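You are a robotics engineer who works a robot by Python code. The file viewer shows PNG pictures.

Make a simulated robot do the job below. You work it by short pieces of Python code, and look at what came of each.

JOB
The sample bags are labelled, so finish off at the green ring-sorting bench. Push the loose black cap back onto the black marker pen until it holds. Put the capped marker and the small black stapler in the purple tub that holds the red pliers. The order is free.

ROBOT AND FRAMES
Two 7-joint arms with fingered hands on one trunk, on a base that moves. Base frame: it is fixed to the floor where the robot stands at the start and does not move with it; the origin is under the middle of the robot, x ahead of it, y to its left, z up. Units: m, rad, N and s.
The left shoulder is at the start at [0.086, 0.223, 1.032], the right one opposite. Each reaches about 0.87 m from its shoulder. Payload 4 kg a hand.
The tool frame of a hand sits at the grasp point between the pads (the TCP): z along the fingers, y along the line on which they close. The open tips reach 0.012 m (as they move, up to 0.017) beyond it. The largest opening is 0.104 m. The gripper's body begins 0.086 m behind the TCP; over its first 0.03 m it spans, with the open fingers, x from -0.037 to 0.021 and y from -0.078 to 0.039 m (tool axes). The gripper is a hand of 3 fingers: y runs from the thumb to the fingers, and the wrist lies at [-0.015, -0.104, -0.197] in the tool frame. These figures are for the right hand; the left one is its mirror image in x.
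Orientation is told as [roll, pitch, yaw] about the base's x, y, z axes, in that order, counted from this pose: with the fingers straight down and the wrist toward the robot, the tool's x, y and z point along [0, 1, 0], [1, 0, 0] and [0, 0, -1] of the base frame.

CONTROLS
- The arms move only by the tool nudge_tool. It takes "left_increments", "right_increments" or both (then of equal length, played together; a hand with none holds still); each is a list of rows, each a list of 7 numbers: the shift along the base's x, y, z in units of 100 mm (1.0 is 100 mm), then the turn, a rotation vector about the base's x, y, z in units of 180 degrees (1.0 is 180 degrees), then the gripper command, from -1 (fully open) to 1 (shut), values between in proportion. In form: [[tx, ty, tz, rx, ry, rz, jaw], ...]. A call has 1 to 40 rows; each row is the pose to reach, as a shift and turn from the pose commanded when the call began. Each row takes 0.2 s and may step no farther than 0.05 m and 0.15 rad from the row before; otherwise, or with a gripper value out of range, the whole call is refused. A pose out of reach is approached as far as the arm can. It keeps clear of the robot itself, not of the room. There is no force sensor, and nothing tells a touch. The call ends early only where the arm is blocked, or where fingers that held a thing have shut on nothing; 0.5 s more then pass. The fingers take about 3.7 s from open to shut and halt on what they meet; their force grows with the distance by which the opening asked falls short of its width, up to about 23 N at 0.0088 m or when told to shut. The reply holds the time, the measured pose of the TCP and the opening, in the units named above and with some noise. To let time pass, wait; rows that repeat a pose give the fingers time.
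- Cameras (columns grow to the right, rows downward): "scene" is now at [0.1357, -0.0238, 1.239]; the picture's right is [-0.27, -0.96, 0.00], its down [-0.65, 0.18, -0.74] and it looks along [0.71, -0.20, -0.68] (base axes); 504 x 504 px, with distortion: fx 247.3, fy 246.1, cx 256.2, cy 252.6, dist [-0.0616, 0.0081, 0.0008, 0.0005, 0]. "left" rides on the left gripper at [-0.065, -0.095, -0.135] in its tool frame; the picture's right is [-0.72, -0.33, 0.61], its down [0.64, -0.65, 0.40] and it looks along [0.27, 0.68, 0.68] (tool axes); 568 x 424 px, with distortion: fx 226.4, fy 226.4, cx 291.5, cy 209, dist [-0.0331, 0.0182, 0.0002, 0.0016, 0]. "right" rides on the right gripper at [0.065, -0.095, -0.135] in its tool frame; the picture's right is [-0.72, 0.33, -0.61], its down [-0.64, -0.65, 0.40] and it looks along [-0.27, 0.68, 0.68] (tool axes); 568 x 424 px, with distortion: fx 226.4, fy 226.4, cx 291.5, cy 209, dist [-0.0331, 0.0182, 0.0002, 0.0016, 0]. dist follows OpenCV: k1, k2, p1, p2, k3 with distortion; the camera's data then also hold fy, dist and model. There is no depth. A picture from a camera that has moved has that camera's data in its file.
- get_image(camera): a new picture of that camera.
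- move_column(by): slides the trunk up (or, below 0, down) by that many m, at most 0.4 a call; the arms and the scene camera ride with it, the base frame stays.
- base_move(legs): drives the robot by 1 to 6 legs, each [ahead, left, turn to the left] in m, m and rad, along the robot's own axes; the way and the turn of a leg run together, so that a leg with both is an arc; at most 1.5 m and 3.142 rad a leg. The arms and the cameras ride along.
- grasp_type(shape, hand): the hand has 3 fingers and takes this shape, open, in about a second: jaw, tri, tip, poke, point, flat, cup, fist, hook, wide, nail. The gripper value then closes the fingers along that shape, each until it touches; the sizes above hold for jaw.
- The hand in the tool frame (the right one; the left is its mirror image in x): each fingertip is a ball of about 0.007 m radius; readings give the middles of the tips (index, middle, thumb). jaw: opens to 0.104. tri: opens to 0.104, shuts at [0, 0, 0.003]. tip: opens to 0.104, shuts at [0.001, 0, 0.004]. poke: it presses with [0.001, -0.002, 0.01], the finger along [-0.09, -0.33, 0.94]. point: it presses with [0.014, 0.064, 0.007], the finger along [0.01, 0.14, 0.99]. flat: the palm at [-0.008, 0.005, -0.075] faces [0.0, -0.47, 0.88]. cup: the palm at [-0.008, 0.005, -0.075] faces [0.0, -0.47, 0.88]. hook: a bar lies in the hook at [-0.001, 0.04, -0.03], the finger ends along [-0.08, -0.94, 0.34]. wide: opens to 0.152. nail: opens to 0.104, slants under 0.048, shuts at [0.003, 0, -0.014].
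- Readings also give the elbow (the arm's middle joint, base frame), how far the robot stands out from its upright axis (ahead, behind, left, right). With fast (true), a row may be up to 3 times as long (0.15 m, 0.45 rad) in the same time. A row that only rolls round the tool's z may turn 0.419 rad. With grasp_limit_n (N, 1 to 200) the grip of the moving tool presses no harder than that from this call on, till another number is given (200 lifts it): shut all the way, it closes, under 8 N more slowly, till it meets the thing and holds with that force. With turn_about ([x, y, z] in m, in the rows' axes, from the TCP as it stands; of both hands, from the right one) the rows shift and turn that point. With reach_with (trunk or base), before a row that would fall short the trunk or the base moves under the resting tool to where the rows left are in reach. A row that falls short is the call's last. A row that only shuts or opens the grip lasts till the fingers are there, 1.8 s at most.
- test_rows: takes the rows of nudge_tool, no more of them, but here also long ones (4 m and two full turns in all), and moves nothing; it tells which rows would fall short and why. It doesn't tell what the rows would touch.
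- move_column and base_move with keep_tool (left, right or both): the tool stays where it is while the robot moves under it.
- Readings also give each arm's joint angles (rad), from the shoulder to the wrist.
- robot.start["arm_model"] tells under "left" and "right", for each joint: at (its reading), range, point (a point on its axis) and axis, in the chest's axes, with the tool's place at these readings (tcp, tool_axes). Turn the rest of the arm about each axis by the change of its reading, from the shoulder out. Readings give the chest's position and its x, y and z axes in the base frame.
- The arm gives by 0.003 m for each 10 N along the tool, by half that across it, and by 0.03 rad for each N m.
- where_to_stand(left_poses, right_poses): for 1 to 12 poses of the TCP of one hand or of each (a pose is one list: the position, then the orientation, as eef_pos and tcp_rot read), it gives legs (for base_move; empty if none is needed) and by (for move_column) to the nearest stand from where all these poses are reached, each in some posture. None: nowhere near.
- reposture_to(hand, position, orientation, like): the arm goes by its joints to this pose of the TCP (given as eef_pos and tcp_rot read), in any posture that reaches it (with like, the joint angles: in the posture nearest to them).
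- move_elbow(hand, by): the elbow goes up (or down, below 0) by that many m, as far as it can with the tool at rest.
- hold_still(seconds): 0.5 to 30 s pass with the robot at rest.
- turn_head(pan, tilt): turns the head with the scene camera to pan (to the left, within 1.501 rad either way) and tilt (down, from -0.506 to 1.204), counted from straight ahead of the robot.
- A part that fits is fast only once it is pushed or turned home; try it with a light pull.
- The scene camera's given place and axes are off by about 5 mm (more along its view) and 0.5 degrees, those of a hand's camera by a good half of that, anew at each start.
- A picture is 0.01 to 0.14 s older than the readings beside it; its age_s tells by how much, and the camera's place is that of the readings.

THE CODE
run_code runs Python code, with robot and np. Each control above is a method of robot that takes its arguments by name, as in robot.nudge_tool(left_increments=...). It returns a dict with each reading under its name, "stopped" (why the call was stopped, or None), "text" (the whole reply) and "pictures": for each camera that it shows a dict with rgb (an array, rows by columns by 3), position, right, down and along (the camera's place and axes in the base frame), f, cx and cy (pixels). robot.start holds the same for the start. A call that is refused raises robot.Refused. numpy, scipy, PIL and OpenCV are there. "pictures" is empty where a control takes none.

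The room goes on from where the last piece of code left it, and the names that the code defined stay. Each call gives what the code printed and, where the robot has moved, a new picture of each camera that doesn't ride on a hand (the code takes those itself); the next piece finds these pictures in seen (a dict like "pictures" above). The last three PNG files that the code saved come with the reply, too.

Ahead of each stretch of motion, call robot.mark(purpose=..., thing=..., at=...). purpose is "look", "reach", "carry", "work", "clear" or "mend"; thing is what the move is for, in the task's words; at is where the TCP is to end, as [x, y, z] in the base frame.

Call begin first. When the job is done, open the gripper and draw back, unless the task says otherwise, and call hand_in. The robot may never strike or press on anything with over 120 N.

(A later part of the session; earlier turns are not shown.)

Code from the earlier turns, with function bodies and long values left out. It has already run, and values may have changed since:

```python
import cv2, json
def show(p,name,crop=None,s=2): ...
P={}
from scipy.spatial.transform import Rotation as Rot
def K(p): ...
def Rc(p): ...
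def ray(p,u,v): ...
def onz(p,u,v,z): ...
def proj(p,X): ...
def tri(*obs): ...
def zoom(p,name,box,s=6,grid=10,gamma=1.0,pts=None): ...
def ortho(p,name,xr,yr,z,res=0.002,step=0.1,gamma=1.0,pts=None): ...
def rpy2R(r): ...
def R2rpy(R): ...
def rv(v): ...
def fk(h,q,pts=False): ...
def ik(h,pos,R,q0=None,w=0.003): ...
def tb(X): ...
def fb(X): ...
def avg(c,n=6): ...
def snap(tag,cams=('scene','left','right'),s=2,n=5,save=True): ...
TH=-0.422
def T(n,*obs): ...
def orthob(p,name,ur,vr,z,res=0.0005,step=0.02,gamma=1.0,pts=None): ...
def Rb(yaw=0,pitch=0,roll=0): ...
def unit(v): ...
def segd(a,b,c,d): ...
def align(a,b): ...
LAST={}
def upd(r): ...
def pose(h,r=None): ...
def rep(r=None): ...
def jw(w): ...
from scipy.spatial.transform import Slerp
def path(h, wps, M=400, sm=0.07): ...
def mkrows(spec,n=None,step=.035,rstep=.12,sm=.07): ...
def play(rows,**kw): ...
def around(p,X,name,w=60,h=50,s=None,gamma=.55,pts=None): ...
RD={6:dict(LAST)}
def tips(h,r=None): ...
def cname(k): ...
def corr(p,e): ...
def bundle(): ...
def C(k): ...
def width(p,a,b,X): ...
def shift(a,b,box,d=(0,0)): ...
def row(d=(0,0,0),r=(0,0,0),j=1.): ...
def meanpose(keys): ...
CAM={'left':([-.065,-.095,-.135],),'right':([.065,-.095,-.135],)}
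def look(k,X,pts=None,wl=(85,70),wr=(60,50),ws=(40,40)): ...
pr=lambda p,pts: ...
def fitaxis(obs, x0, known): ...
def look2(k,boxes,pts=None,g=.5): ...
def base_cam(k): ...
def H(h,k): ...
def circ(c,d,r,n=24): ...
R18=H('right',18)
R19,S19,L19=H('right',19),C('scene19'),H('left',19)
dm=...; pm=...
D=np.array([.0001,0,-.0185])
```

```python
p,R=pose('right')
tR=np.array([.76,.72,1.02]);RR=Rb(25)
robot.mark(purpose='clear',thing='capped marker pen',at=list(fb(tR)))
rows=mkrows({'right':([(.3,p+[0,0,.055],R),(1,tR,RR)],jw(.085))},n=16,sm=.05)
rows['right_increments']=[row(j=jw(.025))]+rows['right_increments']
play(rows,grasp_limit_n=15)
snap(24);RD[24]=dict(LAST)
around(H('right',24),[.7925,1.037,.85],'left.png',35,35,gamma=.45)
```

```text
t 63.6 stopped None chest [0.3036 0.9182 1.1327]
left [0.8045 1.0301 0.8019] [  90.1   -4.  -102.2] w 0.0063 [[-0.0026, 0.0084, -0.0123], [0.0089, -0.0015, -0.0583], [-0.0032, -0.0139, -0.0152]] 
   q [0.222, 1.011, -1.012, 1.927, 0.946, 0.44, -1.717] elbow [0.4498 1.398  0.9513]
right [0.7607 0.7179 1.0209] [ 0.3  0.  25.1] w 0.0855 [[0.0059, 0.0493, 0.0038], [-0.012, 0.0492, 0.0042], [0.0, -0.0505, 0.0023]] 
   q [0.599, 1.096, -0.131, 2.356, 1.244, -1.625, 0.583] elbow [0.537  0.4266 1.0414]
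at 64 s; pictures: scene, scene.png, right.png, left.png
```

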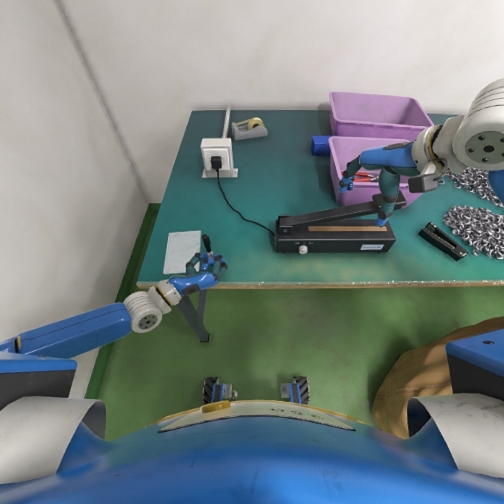

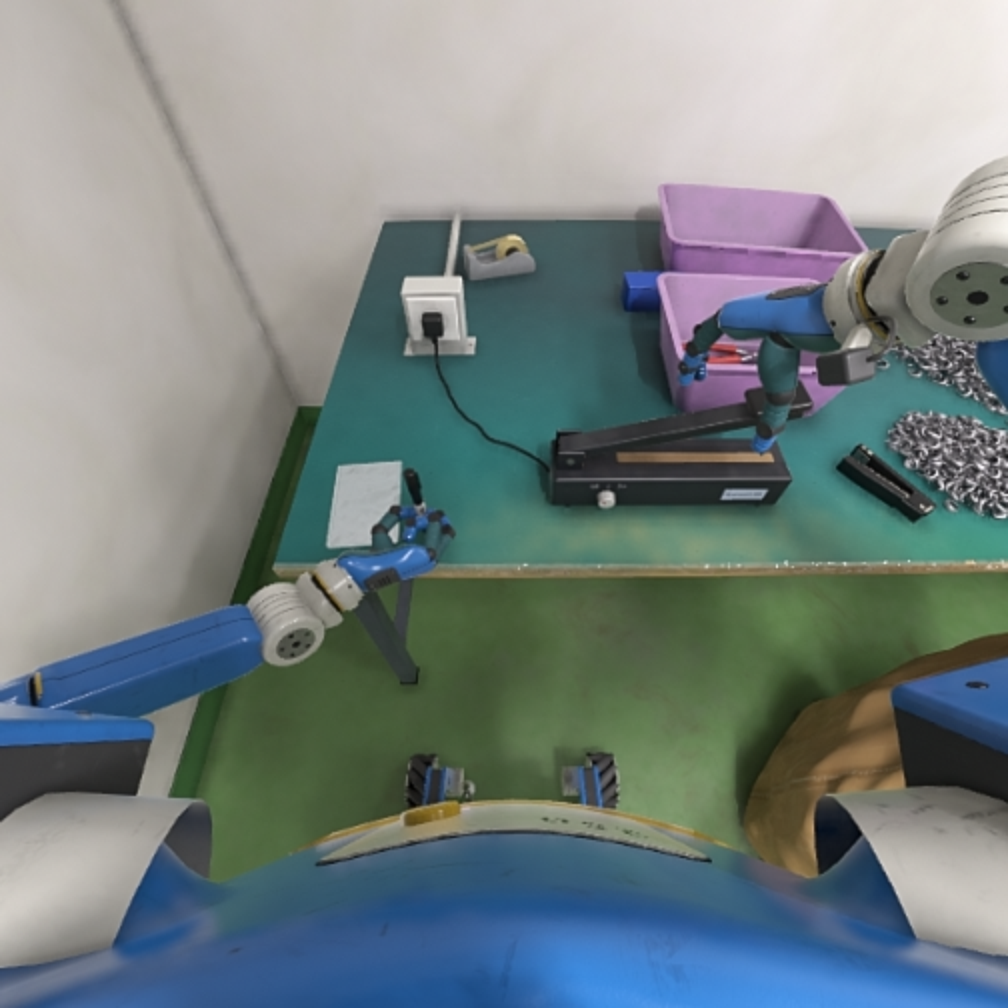

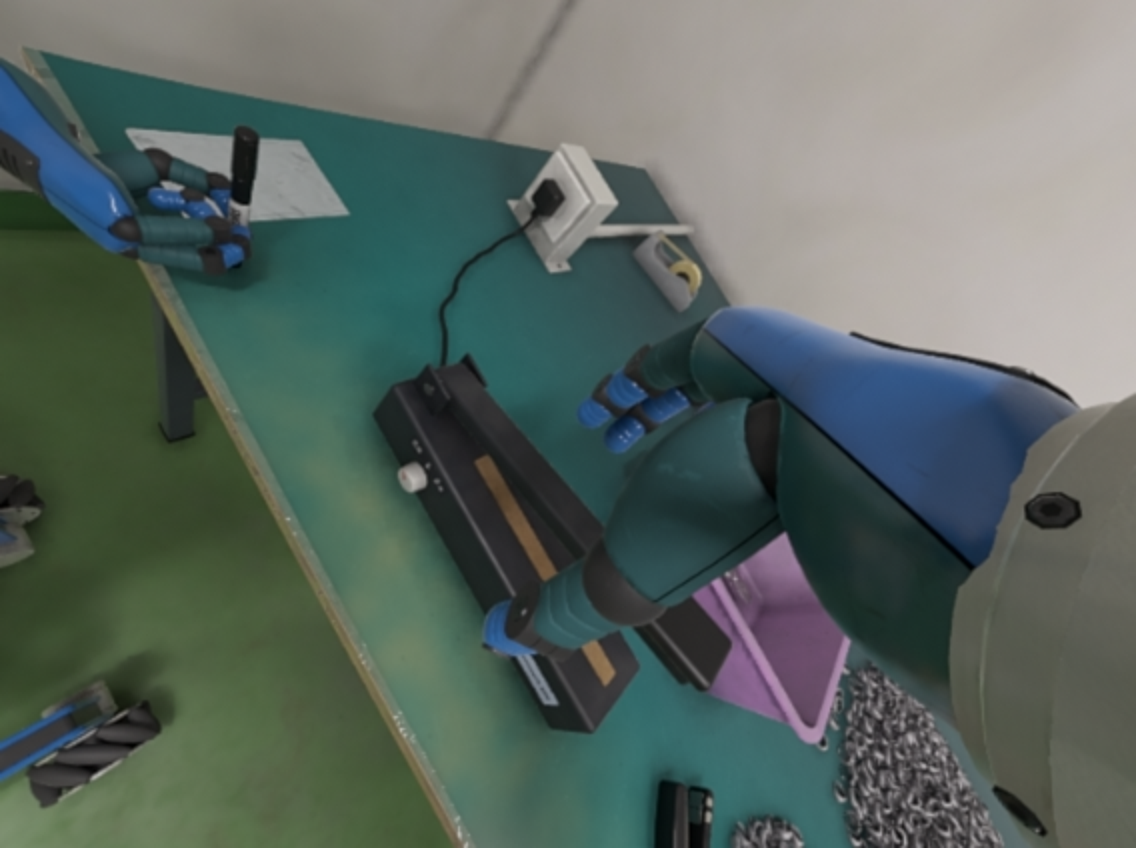

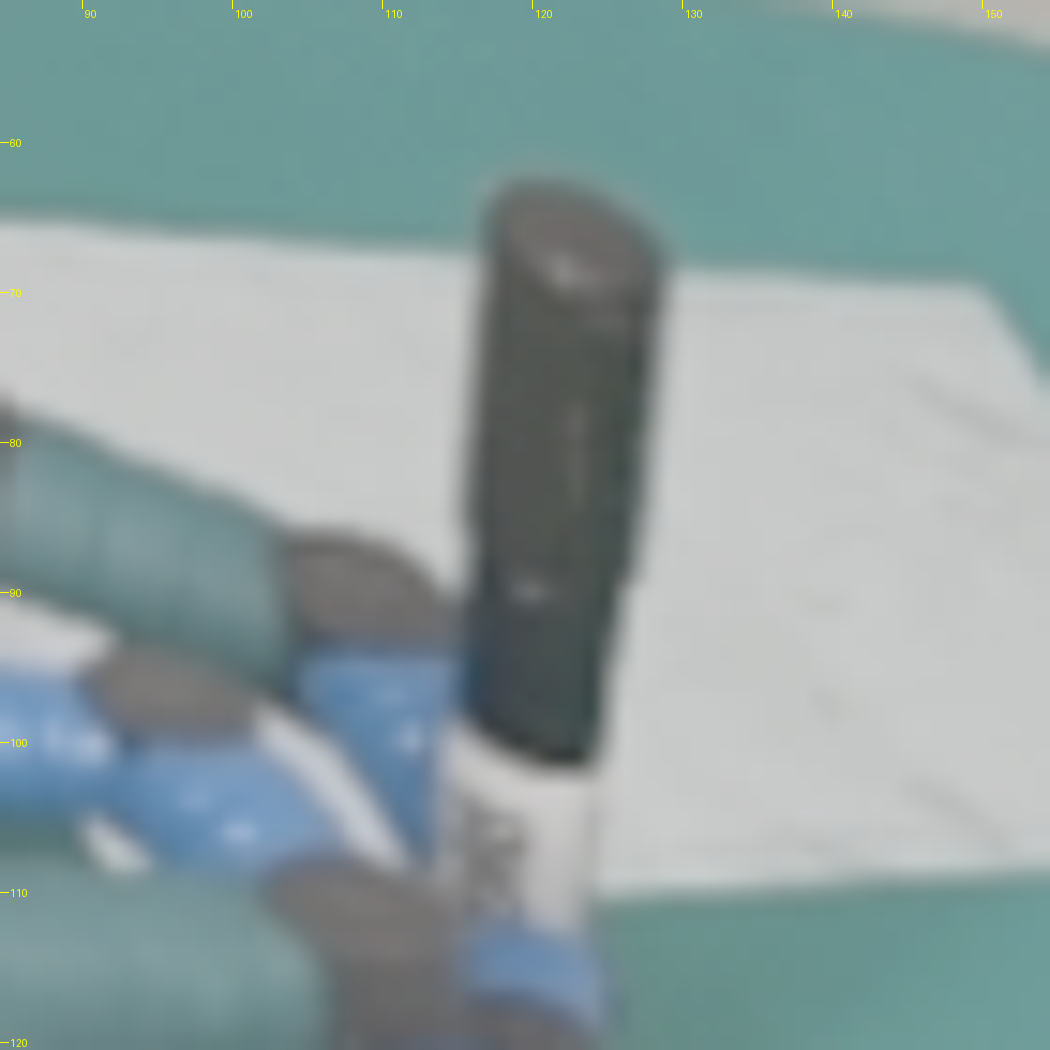

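```python
R24=H('right',24)
def prof(p,a,d,s0,s1,r):
    o=tb(p['position']);n=o-a;n=unit(n-d*(n@d));ss=np.arange(s0,s1,.00025)
    uv=proj(p,[fb(a+d*s+n*r) for s in ss]).astype(np.float32)
    g=cv2.remap(p['rgb'].astype(np.float32).mean(2),uv[None,:,0],uv[None,:,1],cv2.INTER_CUBIC)[0];return ss,g
for nm,p in (('18',R18),('19',R19),('24',R24)):
    ss,g=prof(p,pm,dm,-.032,.008,.0064);dg=np.gradient(g);i=np.argmin(dg[:70]);j=100+np.argmax(g[100:])
    print(nm,'label edge',ss[i].round(4),'shoulder glint',ss[j].round(4))
pts=circ(pm,dm,.0069)+circ(pm+dm*.0348,dm,.0066)+circ(pm-dm*.0235,dm,.0064)
around(R24,[.7925,1.037,.85],'a.png',35,35,gamma=.45,pts=pts)
print(tb(onz(H('left',23),214,303,.883)),proj(H('left',23),fb(pm+dm*.0348)))
around(H('left',24),pm+dm*.03,'b.png',25,25,gamma=.5,pts=circ(pm+dm*.0348,dm,.0066))
orthob(C('scene4'),'c.png',(.0,1.3),(-.1,1.3),0.15,res=.0014,step=.1)
T('sack',(C('scene4'),359,410),(C('scene24'),373,405))
T('handle',(C('scene4'),374.5,249),(C('scene5'),406.5,202.5),(R24,354,344))
T('rimFR',(C('scene4'),406.5,227),(C('scene5'),436,186.5),(R24,408,370))
```

```text
18 label edge -0.0232 shoulder glint 0.001
19 label edge -0.0245 shoulder glint 0.0
24 label edge -0.0217 shoulder glint 0.0
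[0.7896 1.0393 0.883 ] [[217.5211 303.1139]]
sack [0.4729 0.4144 0.123 ] [array([-0.5, -1.2]), array([0.7, 1.3])]
handle [0.8485 0.5605 0.9392] [array([1.1, 0.5]), array([ 0.1, -0.6]), array([-1.6, -2.5])]
rimFR [0.9908 0.3797 0.8756] [array([0.2, 0.6]), array([ 1.4, -1.4]), array([-2.5, -1.9])]
at 64 s; pictures: a.png, b.png, c.png
```

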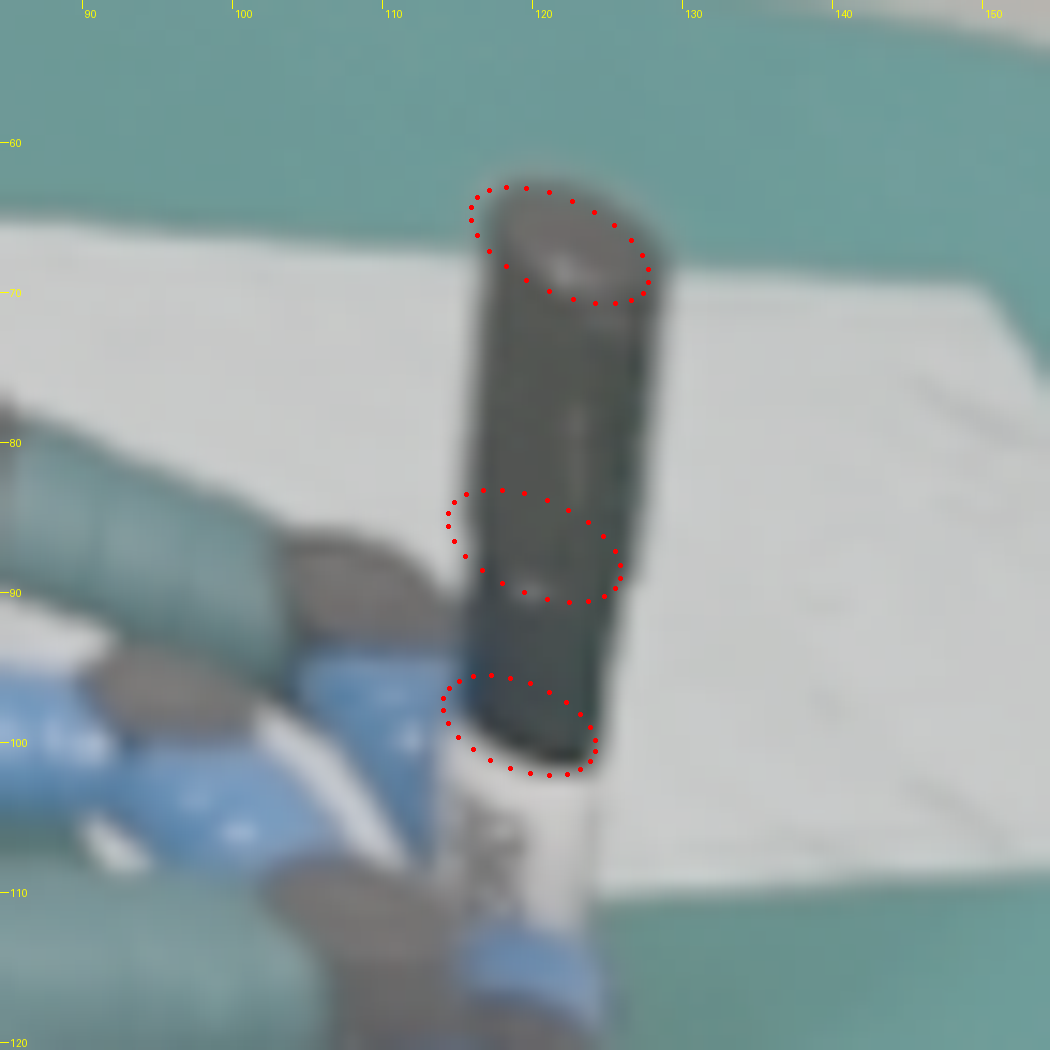

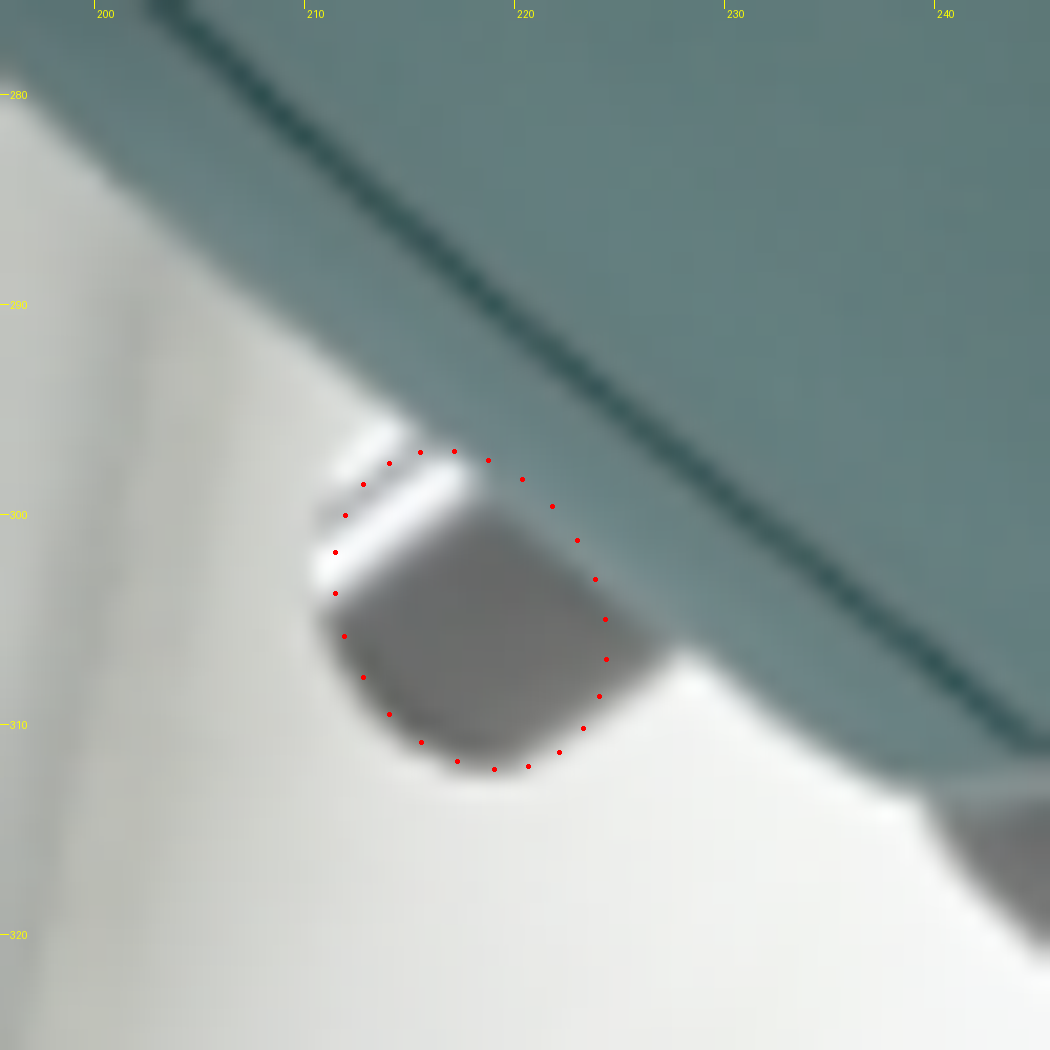

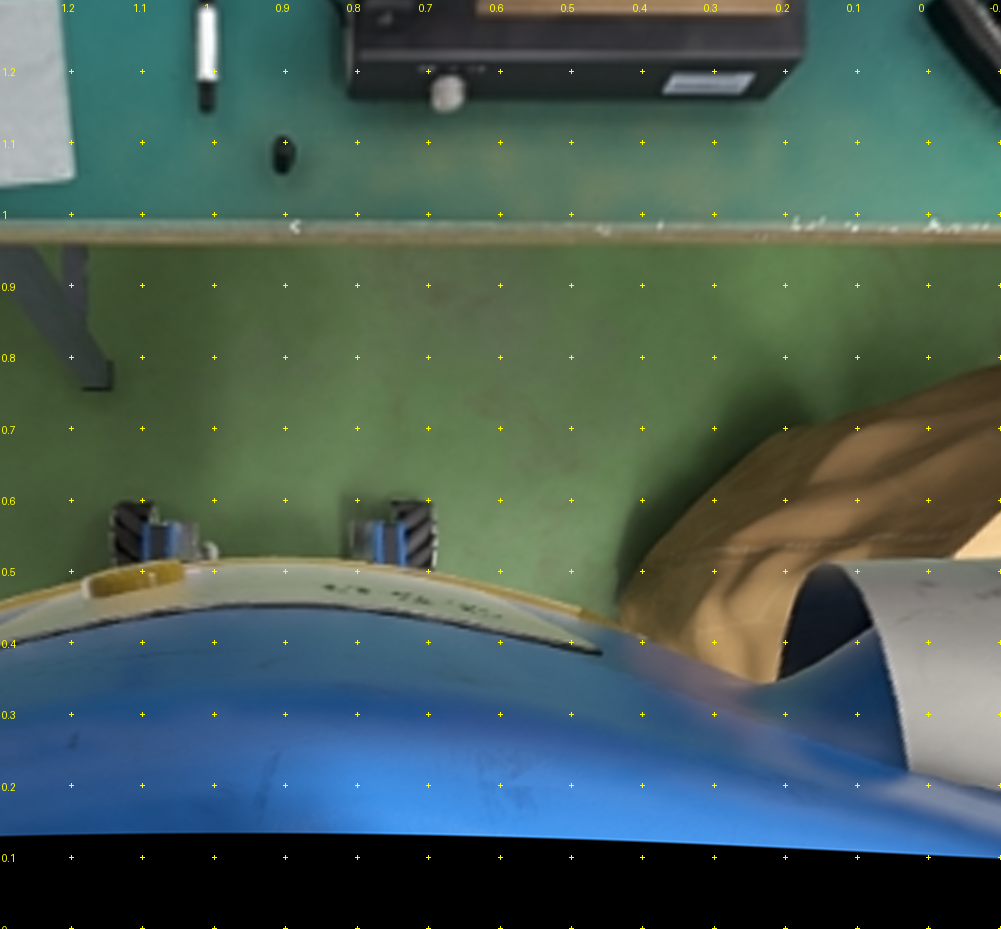

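```python
def ikat(h,p,R,base,hd,cz,q0):
    Z=rv([0,0,np.radians(hd)]);c=np.array([*base,cz]);q,e=ik(h,Z.T@(np.array(p)-c),Z.T@R,q0);J=fk(h,q,1)[2]
    return q.round(2),round(e,4),(Z@J[3]+c).round(3),(Z@J[5]+c).round(3)
for hd in (-10,-15):
  for cz in (1.135,1.19):
    print('hd',hd,cz)
    for yw in (0,-45,-90): print('  L',yw,*ikat('left',[1.135,.54,.76],Rb(yw),(.49,.75),hd,cz,RD[13]['left_joint angles']))
    print('  R pick',*ikat('right',[.87,.35,.772],Rb(-57),(.49,.75),hd,cz,LAST['right_joint angles']))
    for yw in (0,-45,-80): print('  R',yw,*ikat('right',[1.13,.48,.79],Rb(yw),(.49,.75),hd,cz,LAST['right_joint angles']))
p,R=pose('left');Rt=Rb(-20);sl=Slerp([0,1],Rot.from_matrix([R,Rt]))
rowsL=mkrows({'left':([(.25,p+[-.002,0,.06],sl(.05).as_matrix()),(1,[.86,.99,.965],Rt)],None)},sm=.05)
print(len(rowsL['left_increments']),robot.test_rows(**rowsL)['text'])
for a in rowsL['left_increments'][::2]:
    a=np.array(a);pp=p+tb(a[:3])/10;RRr=rv(tb(a[3:6])*np.pi)@R;print((pp+RRr@CAM['left'][0]).round(3),(pp+RRr@[-.053,0,-.014]).round(3))
```

```text
hd -10 1.135
  L 0 [ 1.03 -0.05 -0.81  0.85  0.15 -1.27  1.15] 0.0001 [0.856 0.824 0.981] [1.031 0.555 0.957]
  L -45 [ 0.94  0.06 -0.68  0.95  0.56 -0.99  0.16] 0.0001 [0.863 0.869 0.963] [1.072 0.625 0.957]
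  L -90 [ 1.27 -0.05 -0.65  0.21  1.41 -1.02 -1.21] 0.0039 [0.881 0.803 1.051] [1.146 0.646 0.958]
  R pick [ 0.08  0.9  -0.41  2.22  0.21 -1.73  1.48] 0.0001 [0.524 0.269 0.931] [0.8   0.429 0.969]
  R 0 [ 0.73  0.6  -0.63  1.44  0.59 -1.15  0.51] 0.0001 [0.73  0.342 0.958] [1.026 0.465 0.987]
  R -45 [ 0.84  0.46 -0.73  1.36  0.26 -1.56  1.33] 0.0001 [0.766 0.386 0.964] [1.045 0.543 0.987]
  R -80 [ 1.    0.3  -0.77  1.03  0.26 -1.81  1.82] 0.0001 [0.807 0.442 0.991] [1.097 0.58  0.987]
hd -10 1.19
  L 0 [ 1.05 -0.11 -0.91  0.63  0.19 -1.09  1.21] 0.0002 [0.846 0.806 1.037] [1.031 0.555 0.957]
  L -45 [ 0.93  0.01 -0.71  0.77  0.57 -0.83  0.11] 0.0001 [0.854 0.854 1.014] [1.072 0.625 0.957]
  L -90 [ 1.2  -0.07 -0.71  0.19  1.47 -0.92 -1.28] 0.0194 [0.872 0.804 1.083] [1.13  0.654 0.963]
  R pick [ 0.03  0.84 -0.47  2.1   0.1  -1.6   1.49] 0.0001 [0.513 0.285 0.968] [0.8   0.429 0.969]
  R 0 [ 0.68  0.54 -0.65  1.34  0.54 -1.03  0.49] 0.0001 [0.723 0.356 0.994] [1.026 0.465 0.987]
  R -45 [ 0.79  0.41 -0.76  1.24  0.19 -1.44  1.35] 0.0001 [0.758 0.4   1.   ] [1.045 0.543 0.987]
  R -80 [ 0.97  0.24 -0.8   0.88  0.23 -1.68  1.85] 0.0002 [0.803 0.459 1.032] [1.097 0.58  0.987]
hd -15 1.135
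  L 0 [ 0.93  0.04 -0.73  1.01  0.09 -1.35  1.13] 0.0001 [0.866 0.831 0.958] [1.031 0.555 0.957]
  L -45 [ 0.85  0.16 -0.61  1.1   0.51 -1.05  0.19] 0.0001 [0.871 0.875 0.944] [1.072 0.625 0.957]
  L -90 [ 1.09  0.16 -0.67  0.62  1.31 -1.07 -0.98] 0.0002 [0.903 0.844 1.008] [1.15  0.645 0.957]
  R pick [ 0.2   0.84 -0.51  2.16  0.2  -1.74  1.45] 0.0001 [0.522 0.275 0.923] [0.8   0.429 0.969]
  R 0 [ 0.81  0.49 -0.68  1.34  0.59 -1.12  0.47] 0.0001 [0.725 0.354 0.962] [1.026 0.465 0.987]
  R -45 [ 0.91  0.35 -0.78  1.24  0.25 -1.51  1.31] 0.0001 [0.759 0.398 0.972] [1.045 0.543 0.987]
  R -80 [ 1.09  0.18 -0.82  0.86  0.27 -1.74  1.8 ] 0.0002 [0.8   0.459 1.007] [1.097 0.58  0.987]
hd -15 1.19
  L 0 [ 0.92  0.01 -0.79  0.84  0.08 -1.19  1.19] 0.0001 [0.857 0.821 1.009] [1.031 0.555 0.957]
  L -45 [ 0.83  0.11 -0.63  0.94  0.5  -0.9   0.15] 0.0001 [0.861 0.864 0.991] [1.072 0.625 0.957]
  L -90 [ 1.16  0.02 -0.63  0.22  1.41 -0.96 -1.27] 0.0034 [0.889 0.797 1.078] [1.147 0.646 0.958]
  R pick [ 0.14  0.78 -0.56  2.05  0.09 -1.61  1.46] 0.0001 [0.51  0.292 0.96 ] [0.8   0.429 0.969]
  R 0 [ 0.76  0.44 -0.7   1.23  0.55 -1.    0.45] 0.0001 [0.719 0.368 0.999] [1.026 0.465 0.987]
  R -45 [ 0.87  0.3  -0.81  1.12  0.2  -1.39  1.33] 0.0001 [0.752 0.413 1.009] [1.045 0.543 0.987]
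  R -80 [ 1.07  0.11 -0.86  0.69  0.26 -1.59  1.83] 0.0003 [0.798 0.481 1.051] [1.097 0.58  0.987]
28 every row is in reach
left fingertips at the last pose, as now bent (base frame): [[1.195, 0.542, 0.978], [1.195, 0.558, 1.023], [1.178, 0.558, 0.98]]
[0.691 1.146 0.734] [0.79  1.029 0.753]
[0.688 1.145 0.745] [0.789 1.029 0.763]
[0.685 1.143 0.76 ] [0.787 1.028 0.778]
[0.681 1.139 0.779] [0.786 1.027 0.795]
[0.673 1.129 0.801] [0.784 1.023 0.813]
[0.661 1.106 0.829] [0.784 1.012 0.831]
[0.653 1.078 0.863] [0.785 1.    0.85 ]
[0.651 1.05  0.902] [0.789 0.987 0.872]
[0.658 1.024 0.944] [0.795 0.975 0.894]
[0.671 1.003 0.984] [0.804 0.965 0.915]
[0.689 0.986 1.021] [0.813 0.956 0.935]
[0.709 0.974 1.053] [0.823 0.949 0.952]
[0.728 0.967 1.077] [0.832 0.944 0.966]
[0.743 0.963 1.094] [0.839 0.941 0.976]
at 64 s; pictures: scene
```

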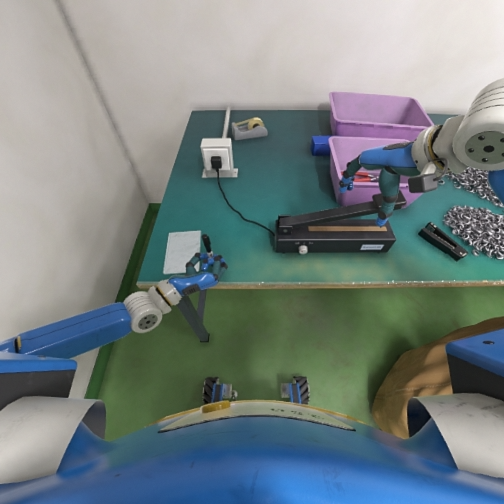

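```python
robot.mark(purpose='carry',thing='capped marker pen to the purple tub with the red pliers',at=list(fb([1.13,.55,.77])))
rowsL=mkrows({'left':([(.25,p+[-.002,0,.06],sl(.08).as_matrix()),(1,[.87,.99,.95],Rt)],None)},sm=.05,rstep=.135)
play(rowsL)
snap(25,save=False);RD[25]=dict(LAST)
show(P['left25'],'a.png');around(H('right',25),[.87,.99,.965],'b.png',90,70,gamma=.5)
if LAST['stopped'] is None and LAST['left_gripper_width']>.003:
    upd(robot.move_column(by=.06))
    x,y,hd=LAST['robot x, y, heading'];a=TH+np.radians(-14)-hd
    d=(rv([0,0,hd]).T@(fb([.485,.755,0])-[x,y,0]))[:2]
    V=np.array([[np.sin(a),-(1-np.cos(a))],[1-np.cos(a),np.sin(a)]])/a;l=np.linalg.solve(V,d);print(l,a)
    upd(robot.base_move(legs=[[float(l[0]),float(l[1]),float(a)]]));rep();print(LAST['robot x, y, heading'])
    snap(26);RD[26]=dict(LAST)
```

```text
t 69.5 stopped None chest [0.3046 0.9185 1.1308]
left [0.872  0.9899 0.95  ] [  0.3  -0.1 -20.1] w 0.0064 [[-0.0026, 0.0101, -0.0129], [0.0089, -0.0015, -0.0583], [-0.0024, -0.0147, -0.0154]] 
   q [0.67, 0.141, -0.175, 1.974, 0.293, -1.897, 0.183] elbow [0.6024 1.1568 0.903 ]
right [0.7608 0.7179 1.0199] [ 0.3  0.  25.1] w 0.0855 [[0.0059, 0.0493, 0.0038], [-0.012, 0.0492, 0.0042], [0.0, -0.0505, 0.0023]] 
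   q [0.602, 1.098, -0.129, 2.358, 1.248, -1.628, 0.586] elbow [0.5362 0.4278 1.0414]
[ 0.2002 -0.1365] -0.2453460952792062
t 73.2 stopped None chest [0.4829 0.7527 1.1919]
left [1.0495 0.6869 1.0106] [  0.3  -0.  -33.9] w 0.0063 [[-0.0035, 0.0088, -0.0134], [0.0089, -0.0015, -0.0583], [-0.0024, -0.0147, -0.0154]] 
   q [0.67, 0.14, -0.173, 1.974, 0.291, -1.897, 0.182] elbow [0.8298 0.914  0.9629]
right [0.8763 0.4474 1.0799] [ 0.2 -0.2 11.1] w 0.0855 [[0.0059, 0.0493, 0.0038], [-0.012, 0.0492, 0.0042], [0.0, -0.0505, 0.0023]] 
   q [0.6, 1.107, -0.133, 2.358, 1.25, -1.62, 0.588] elbow [0.5875 0.2228 1.1032]
[0.7469, 0.4898, -0.671]
at 73 s; pictures: scene, scene.png, left.png, right.png
```

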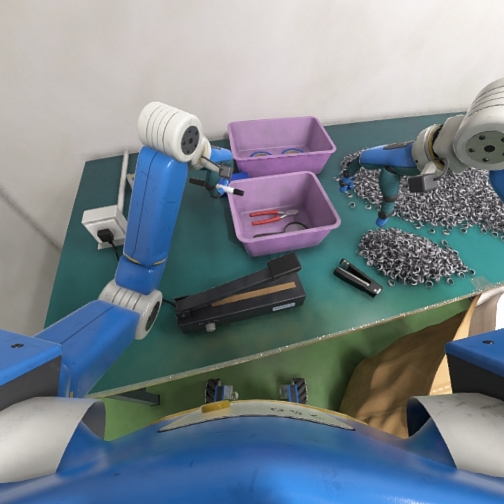

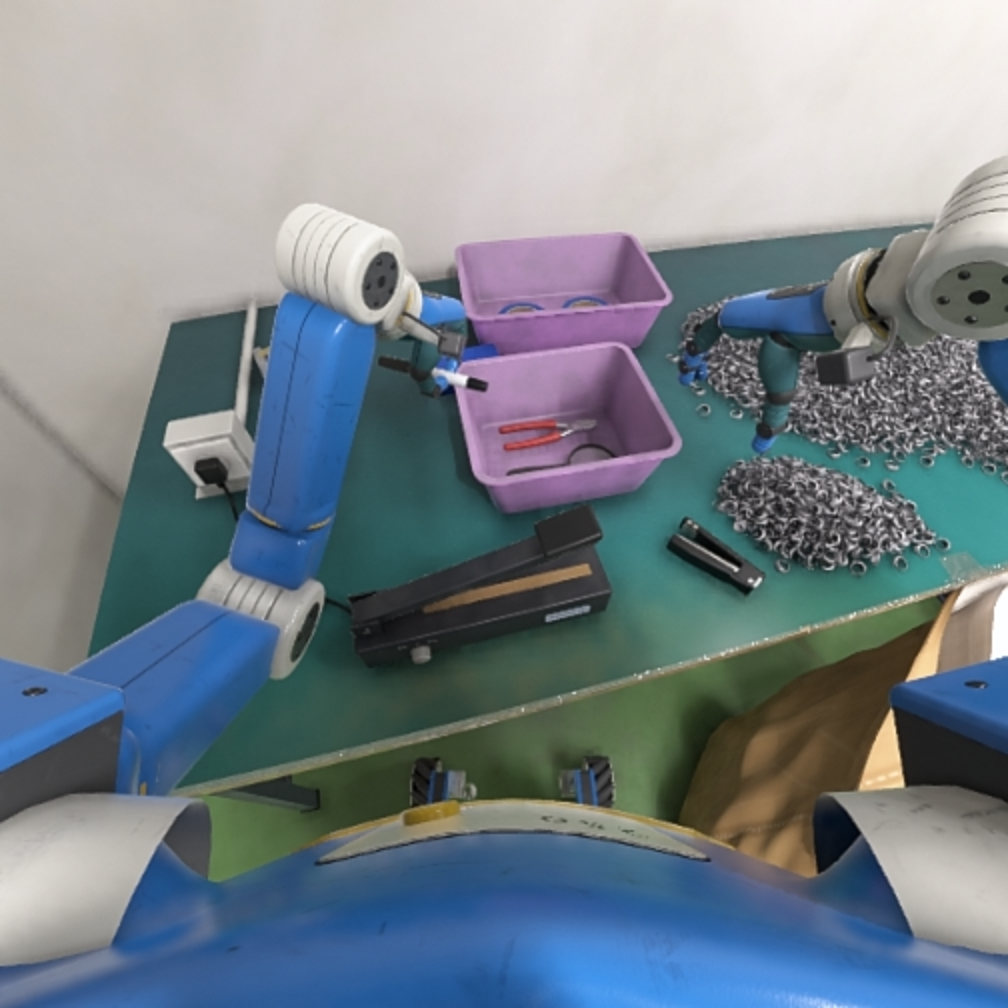

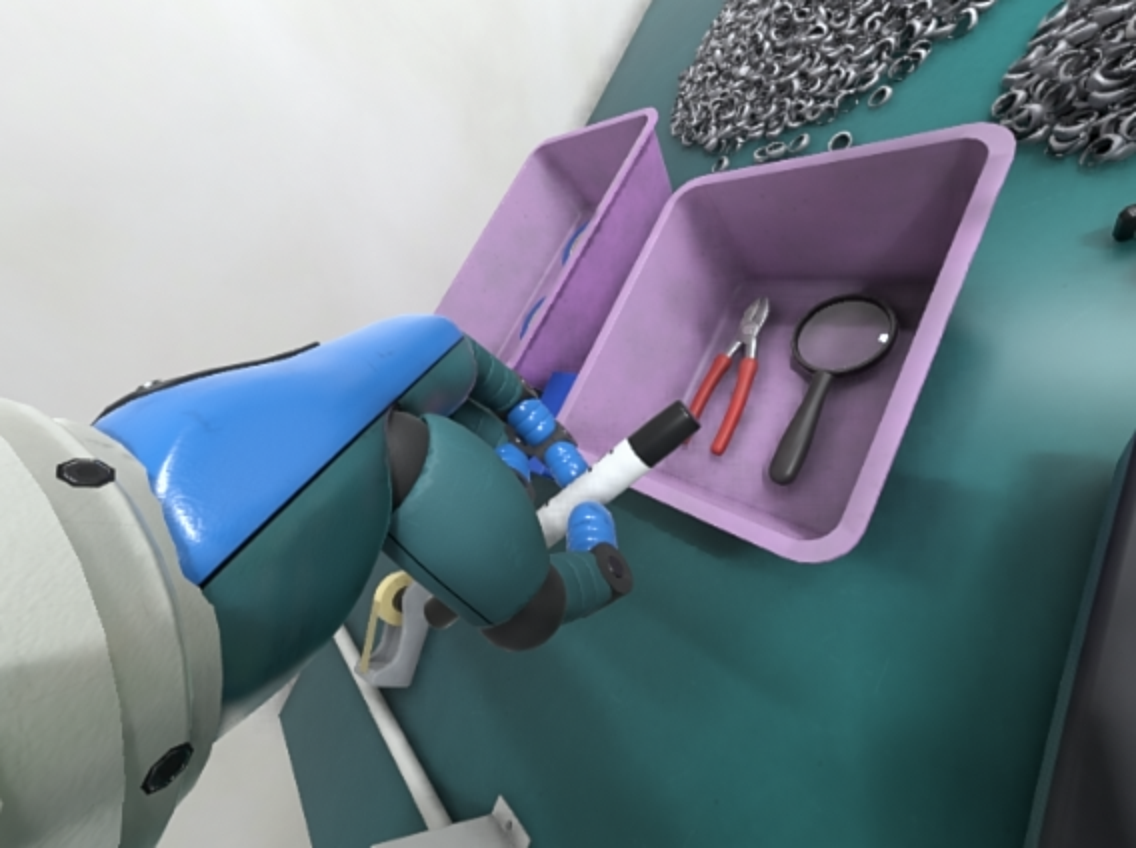

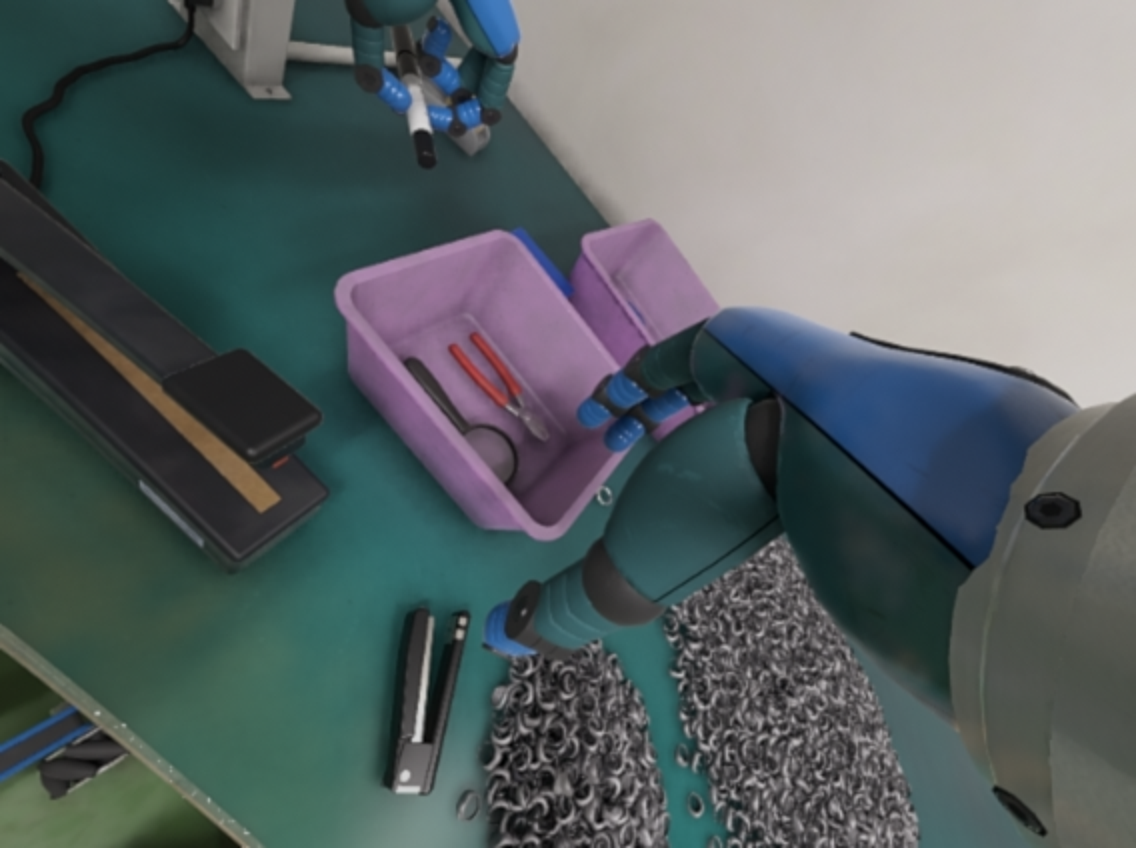

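```python
S,L,R_=C('scene26'),H('left',26),H('right',26)
T('plier near handle end',(S,252.5,223),(L,359,225),(R_,226.3,173.5))
T('plier tip',(S,298,211),(L,382,149.3),(R_,273,219))
T('mag handle end',(L,390,239.5),(R_,204.5,180))
T('rimFL',(S,243,241.5),(L,419,277.5),(R_,168,143))
T('rimFR',(S,339,225),(L,505,65),(R_,272,270))
T('rimBR',(S,313,172),(L,341,91.5))
T('handle FR',(S,301.5,268),(R_,161,208))
T('sealer FR bottom',(S,303,305.5),(R_,116,286))
orthob(L,'a.png',(.97,1.29),(.33,.72),.762,res=.0004)
orthob(R_,'b.png',(.76,1.0),(.2,.6),.775,res=.0004,gamma=.55)
orthob(S,'c.png',(.75,1.3),(.28,.95),.876,res=.0006,step=.05,gamma=.7)
```

```text
plier near handle end [1.1542 0.5919 0.7615] [array([0.5, 0.4]), array([-1.2, -0.6]), array([-0.6, -0.3])]
plier tip [1.1663 0.4243 0.7665] [array([0.2, 0.4]), array([-1. , -0.8]), array([-0.6, -0.1])]
mag handle end [1.0862 0.6034 0.7672] [array([-0.7, -0.8]), array([-0.7,  0.1])]
rimFL [0.9987 0.6578 0.8799] [array([-0.6, -1.1]), array([ 0., -1.]), array([-1.7,  1.3])]
rimFR [0.9886 0.3802 0.8741] [array([0.9, 0.3]), array([-2. , -0.5]), array([-1.2, -0.8])]
rimBR [1.2349 0.3608 0.8728] [array([0., 0.]), array([-0.1, -0.1])]
handle FR [0.874  0.5551 0.9306] [array([-3.4, -8.2]), array([-12.8,  12.8])]
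sealer FR bottom [0.8315 0.5321 0.7592] [array([-0.4, -0.4]), array([-0.5,  1. ])]
at 73 s; pictures: a.png, b.png, c.png
```

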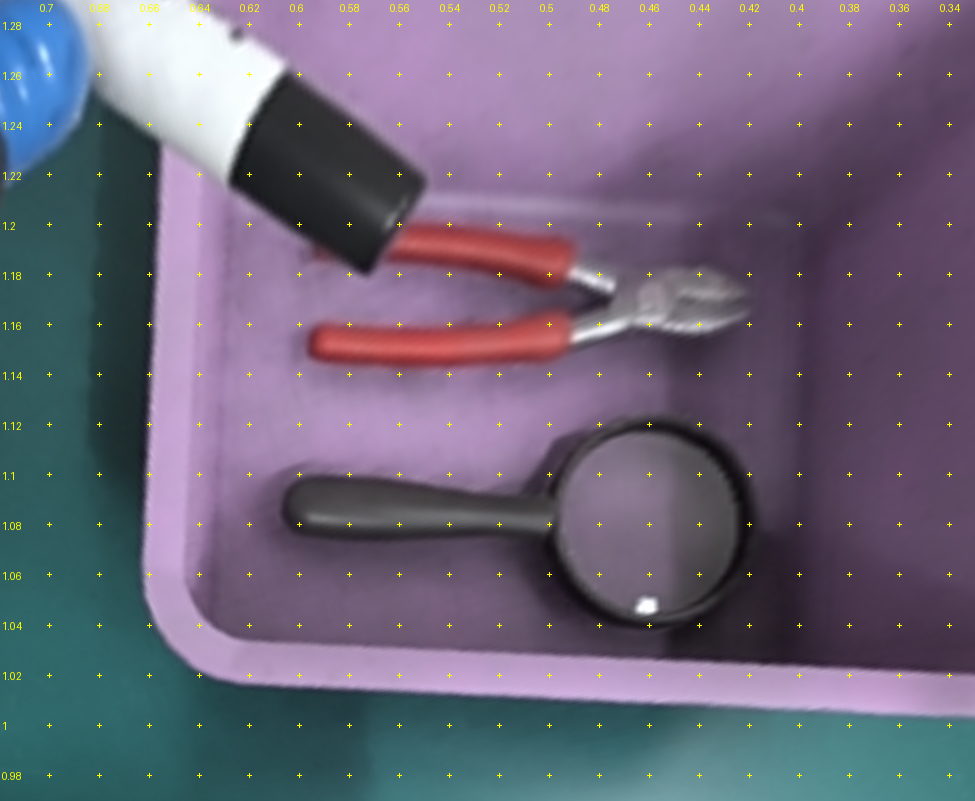

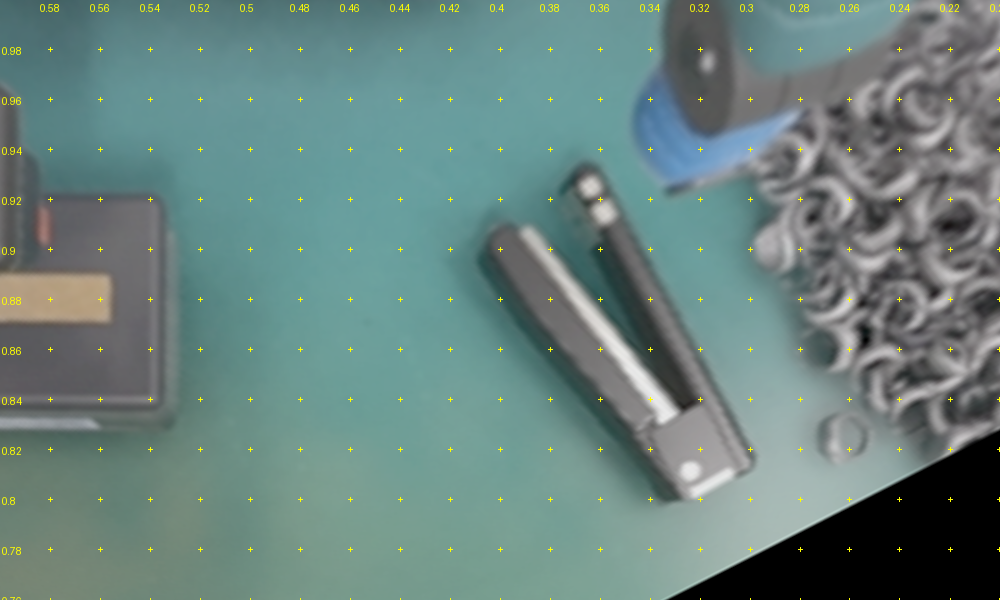

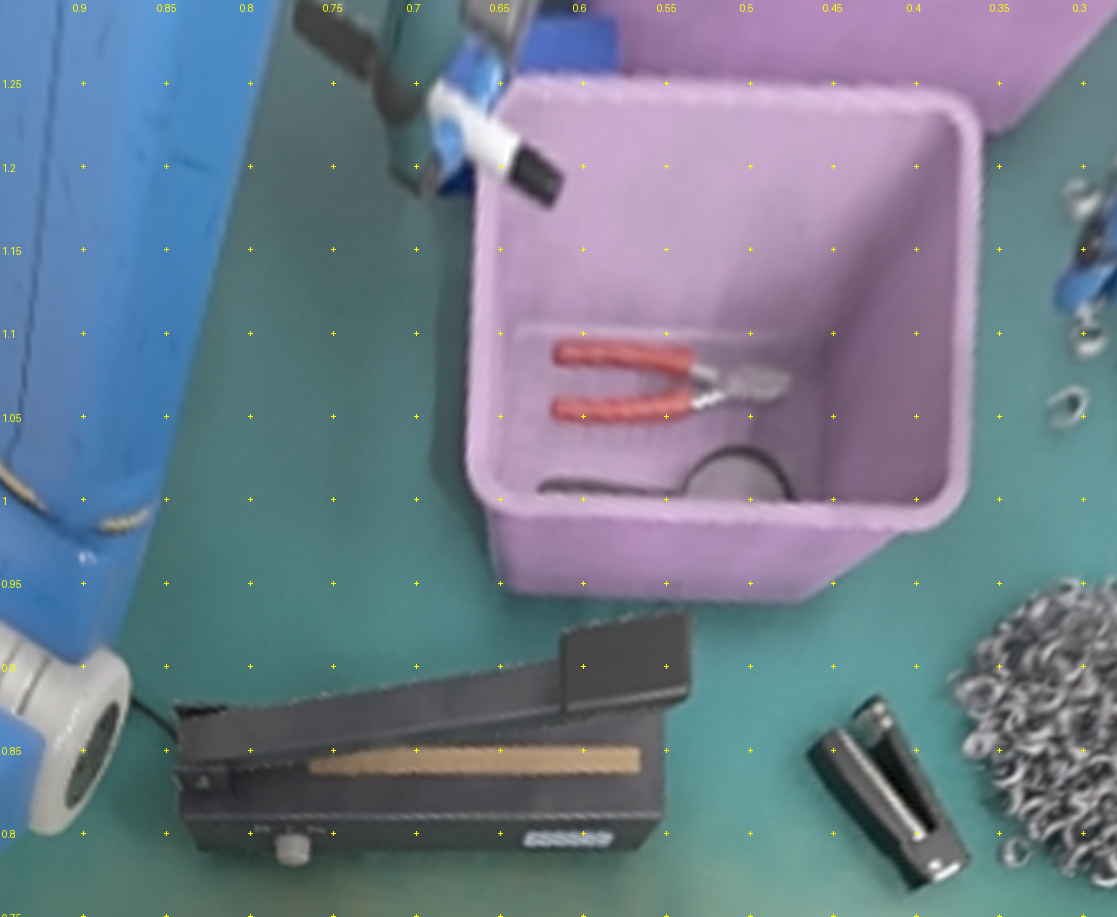

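```python
zoom(P['right26'],'a.png',(175,290,265,415),s=8,gamma=.5)
zoom(P['scene26'],'b.png',(325,248,400,305),s=13,gamma=.5)
around(H('right',25),[.87,.99,.965],'c.png',70,55,gamma=.5)
```

```text
at 73 s; pictures: a.png, b.png, c.png
```

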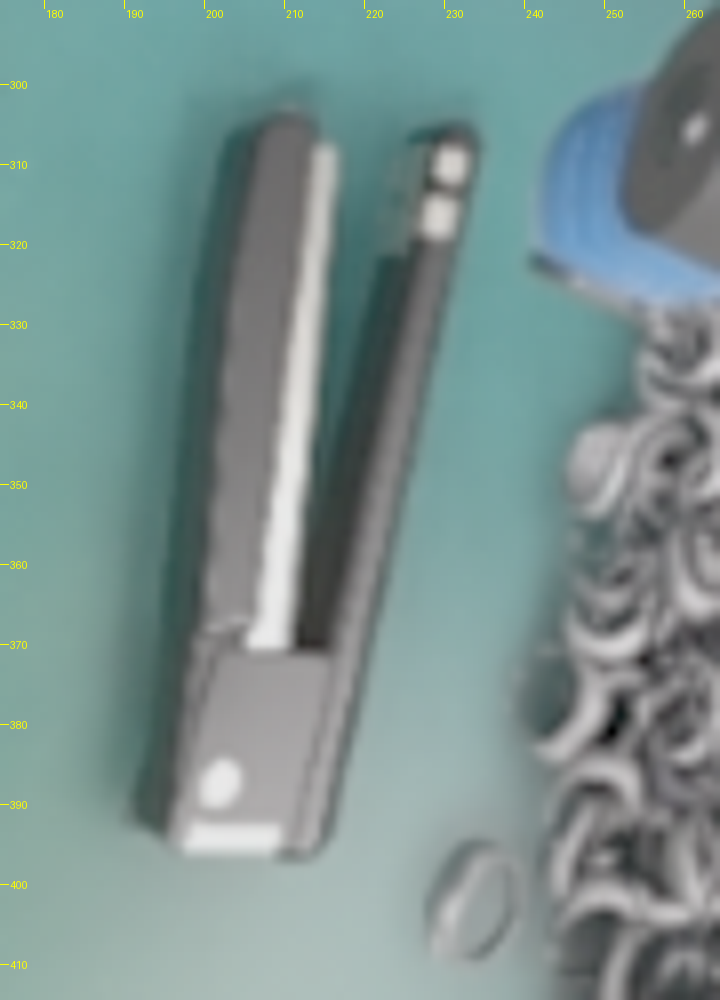

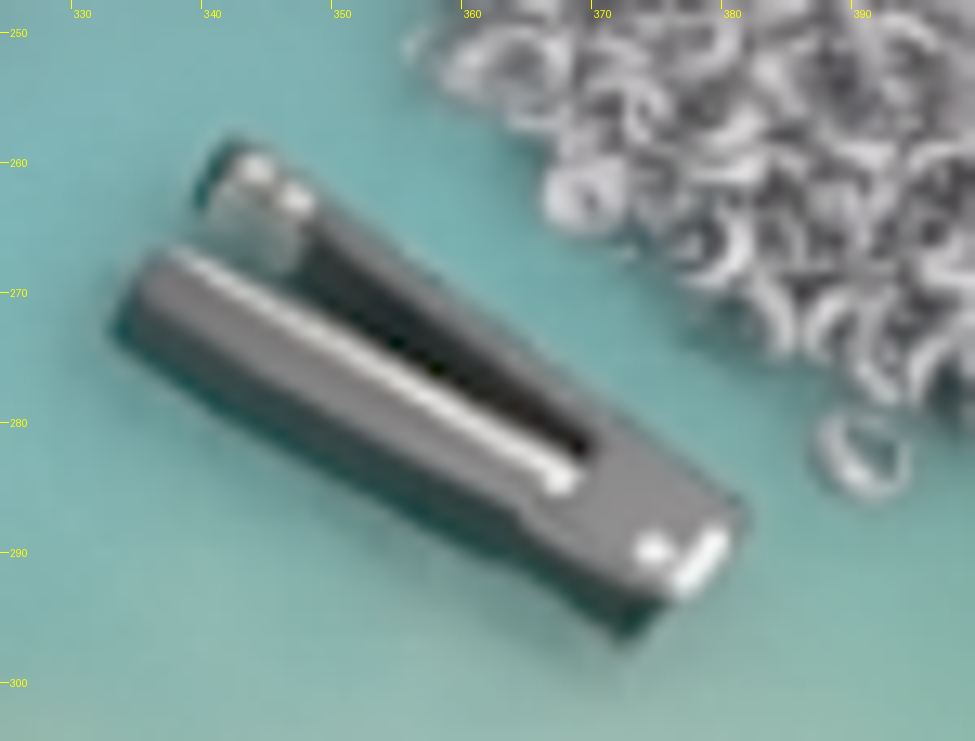

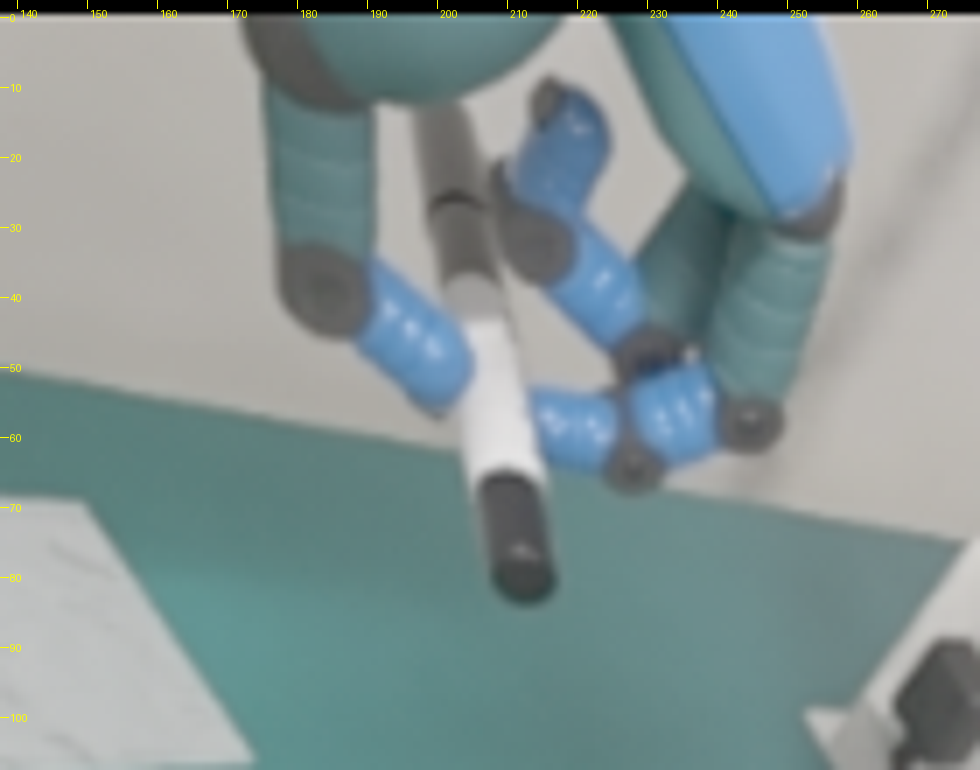

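```python
a=T('pin',(S,374.8,289.8),(R_,202,387.4));b=T('anvil1',(S,344.4,260.6),(R_,230.7,309.8));c=T('anvil2',(S,347.4,263),(R_,229.2,316.5))
T('ring',(S,391,282.5),(R_,233.3,402))
T('handle FR',(S,300.5,266.5),(R_,128,227));T('handle BR',(S,295,253),(R_,160,206));T('handle FL',(S,273,275),(R_,82,190))
zt=.779
for n,uv in dict(base_rear=(215.3,395),base_mid=(223.5,355),base_front=(234.3,308),top_rear=(195.8,394),top_368=(199.5,368),top_340=(201.5,340),top_front=(207.5,306)).items(): print(n,tb(onz(R_,*uv,zt)))
RLt=rv([np.radians(-13),0,0])@rv([0,np.radians(2),0])@Rb(2)
PIN=np.array([-.003,-.002,-.0145]);pLt=np.array([1.128,.528,.781])-RLt@PIN
print('x axis',RLt[:,0],'cam',pLt+RLt@CAM['left'][0],'wrist',pLt+RLt@[.015,-.104,-.197])
print(ikat('left',pLt,RLt,tb(LAST['chest position'])[:2],-14,1.192,LAST['left_joint angles']))
rows=mkrows({'left':([(.55,pLt+[0,0.005,.17],RLt),(1,pLt,RLt)],None)});print(robot.test_rows(**rows)['text'])
```

```text
pin [0.8119 0.3297 0.7859] [array([0.7, 0.2]), array([-0. , -1.4])]
anvil1 [0.9246 0.3669 0.7808] [array([0.3, 0.3]), array([ 0.2, -0.7])]
anvil2 [0.9149 0.3611 0.7797] [array([0.4, 0.3]), array([ 0.2, -0.9])]
ring [0.8259 0.2636 0.7727] [array([0.4, 0.1]), array([-0.1, -0.7])]
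handle FR [0.8514 0.5589 0.9388] [array([-0., -0.]), array([-0.1,  0.1])]
handle BR [0.8894 0.5594 0.941 ] [array([-0.5, -0.9]), array([-1.2,  1.6])]
handle FL [0.8496 0.6201 0.9287] [array([0.4, 0.6]), array([ 1. , -1.2])]
base_rear [0.8155 0.2998 0.779 ]
base_mid [0.8628 0.3265 0.779 ]
base_front [0.9313 0.3623 0.779 ]
top_rear [0.8007 0.3281 0.779 ]
top_368 [0.827  0.3479 0.779 ]
top_340 [0.8564 0.3741 0.779 ]
top_front [0.9003 0.4046 0.779 ]
x axis [-0.0349  0.9741 -0.2236] cam [1.0415 0.4923 0.9161] wrist [1.0319 0.5839 0.959 ]
(array([ 0.76, -0.16, -0.31,  0.9 , -0.19, -1.06,  0.99]), np.float64(0.0001), array([0.804, 0.81 , 0.978]), array([1.031, 0.584, 0.959]))
every row is in reach
left fingertips at the last pose, as now bent (base frame): [[1.257, 0.015, 0.779], [1.256, 0.039, 0.82], [1.236, 0.025, 0.781]]
at 73 s; pictures: scene
```

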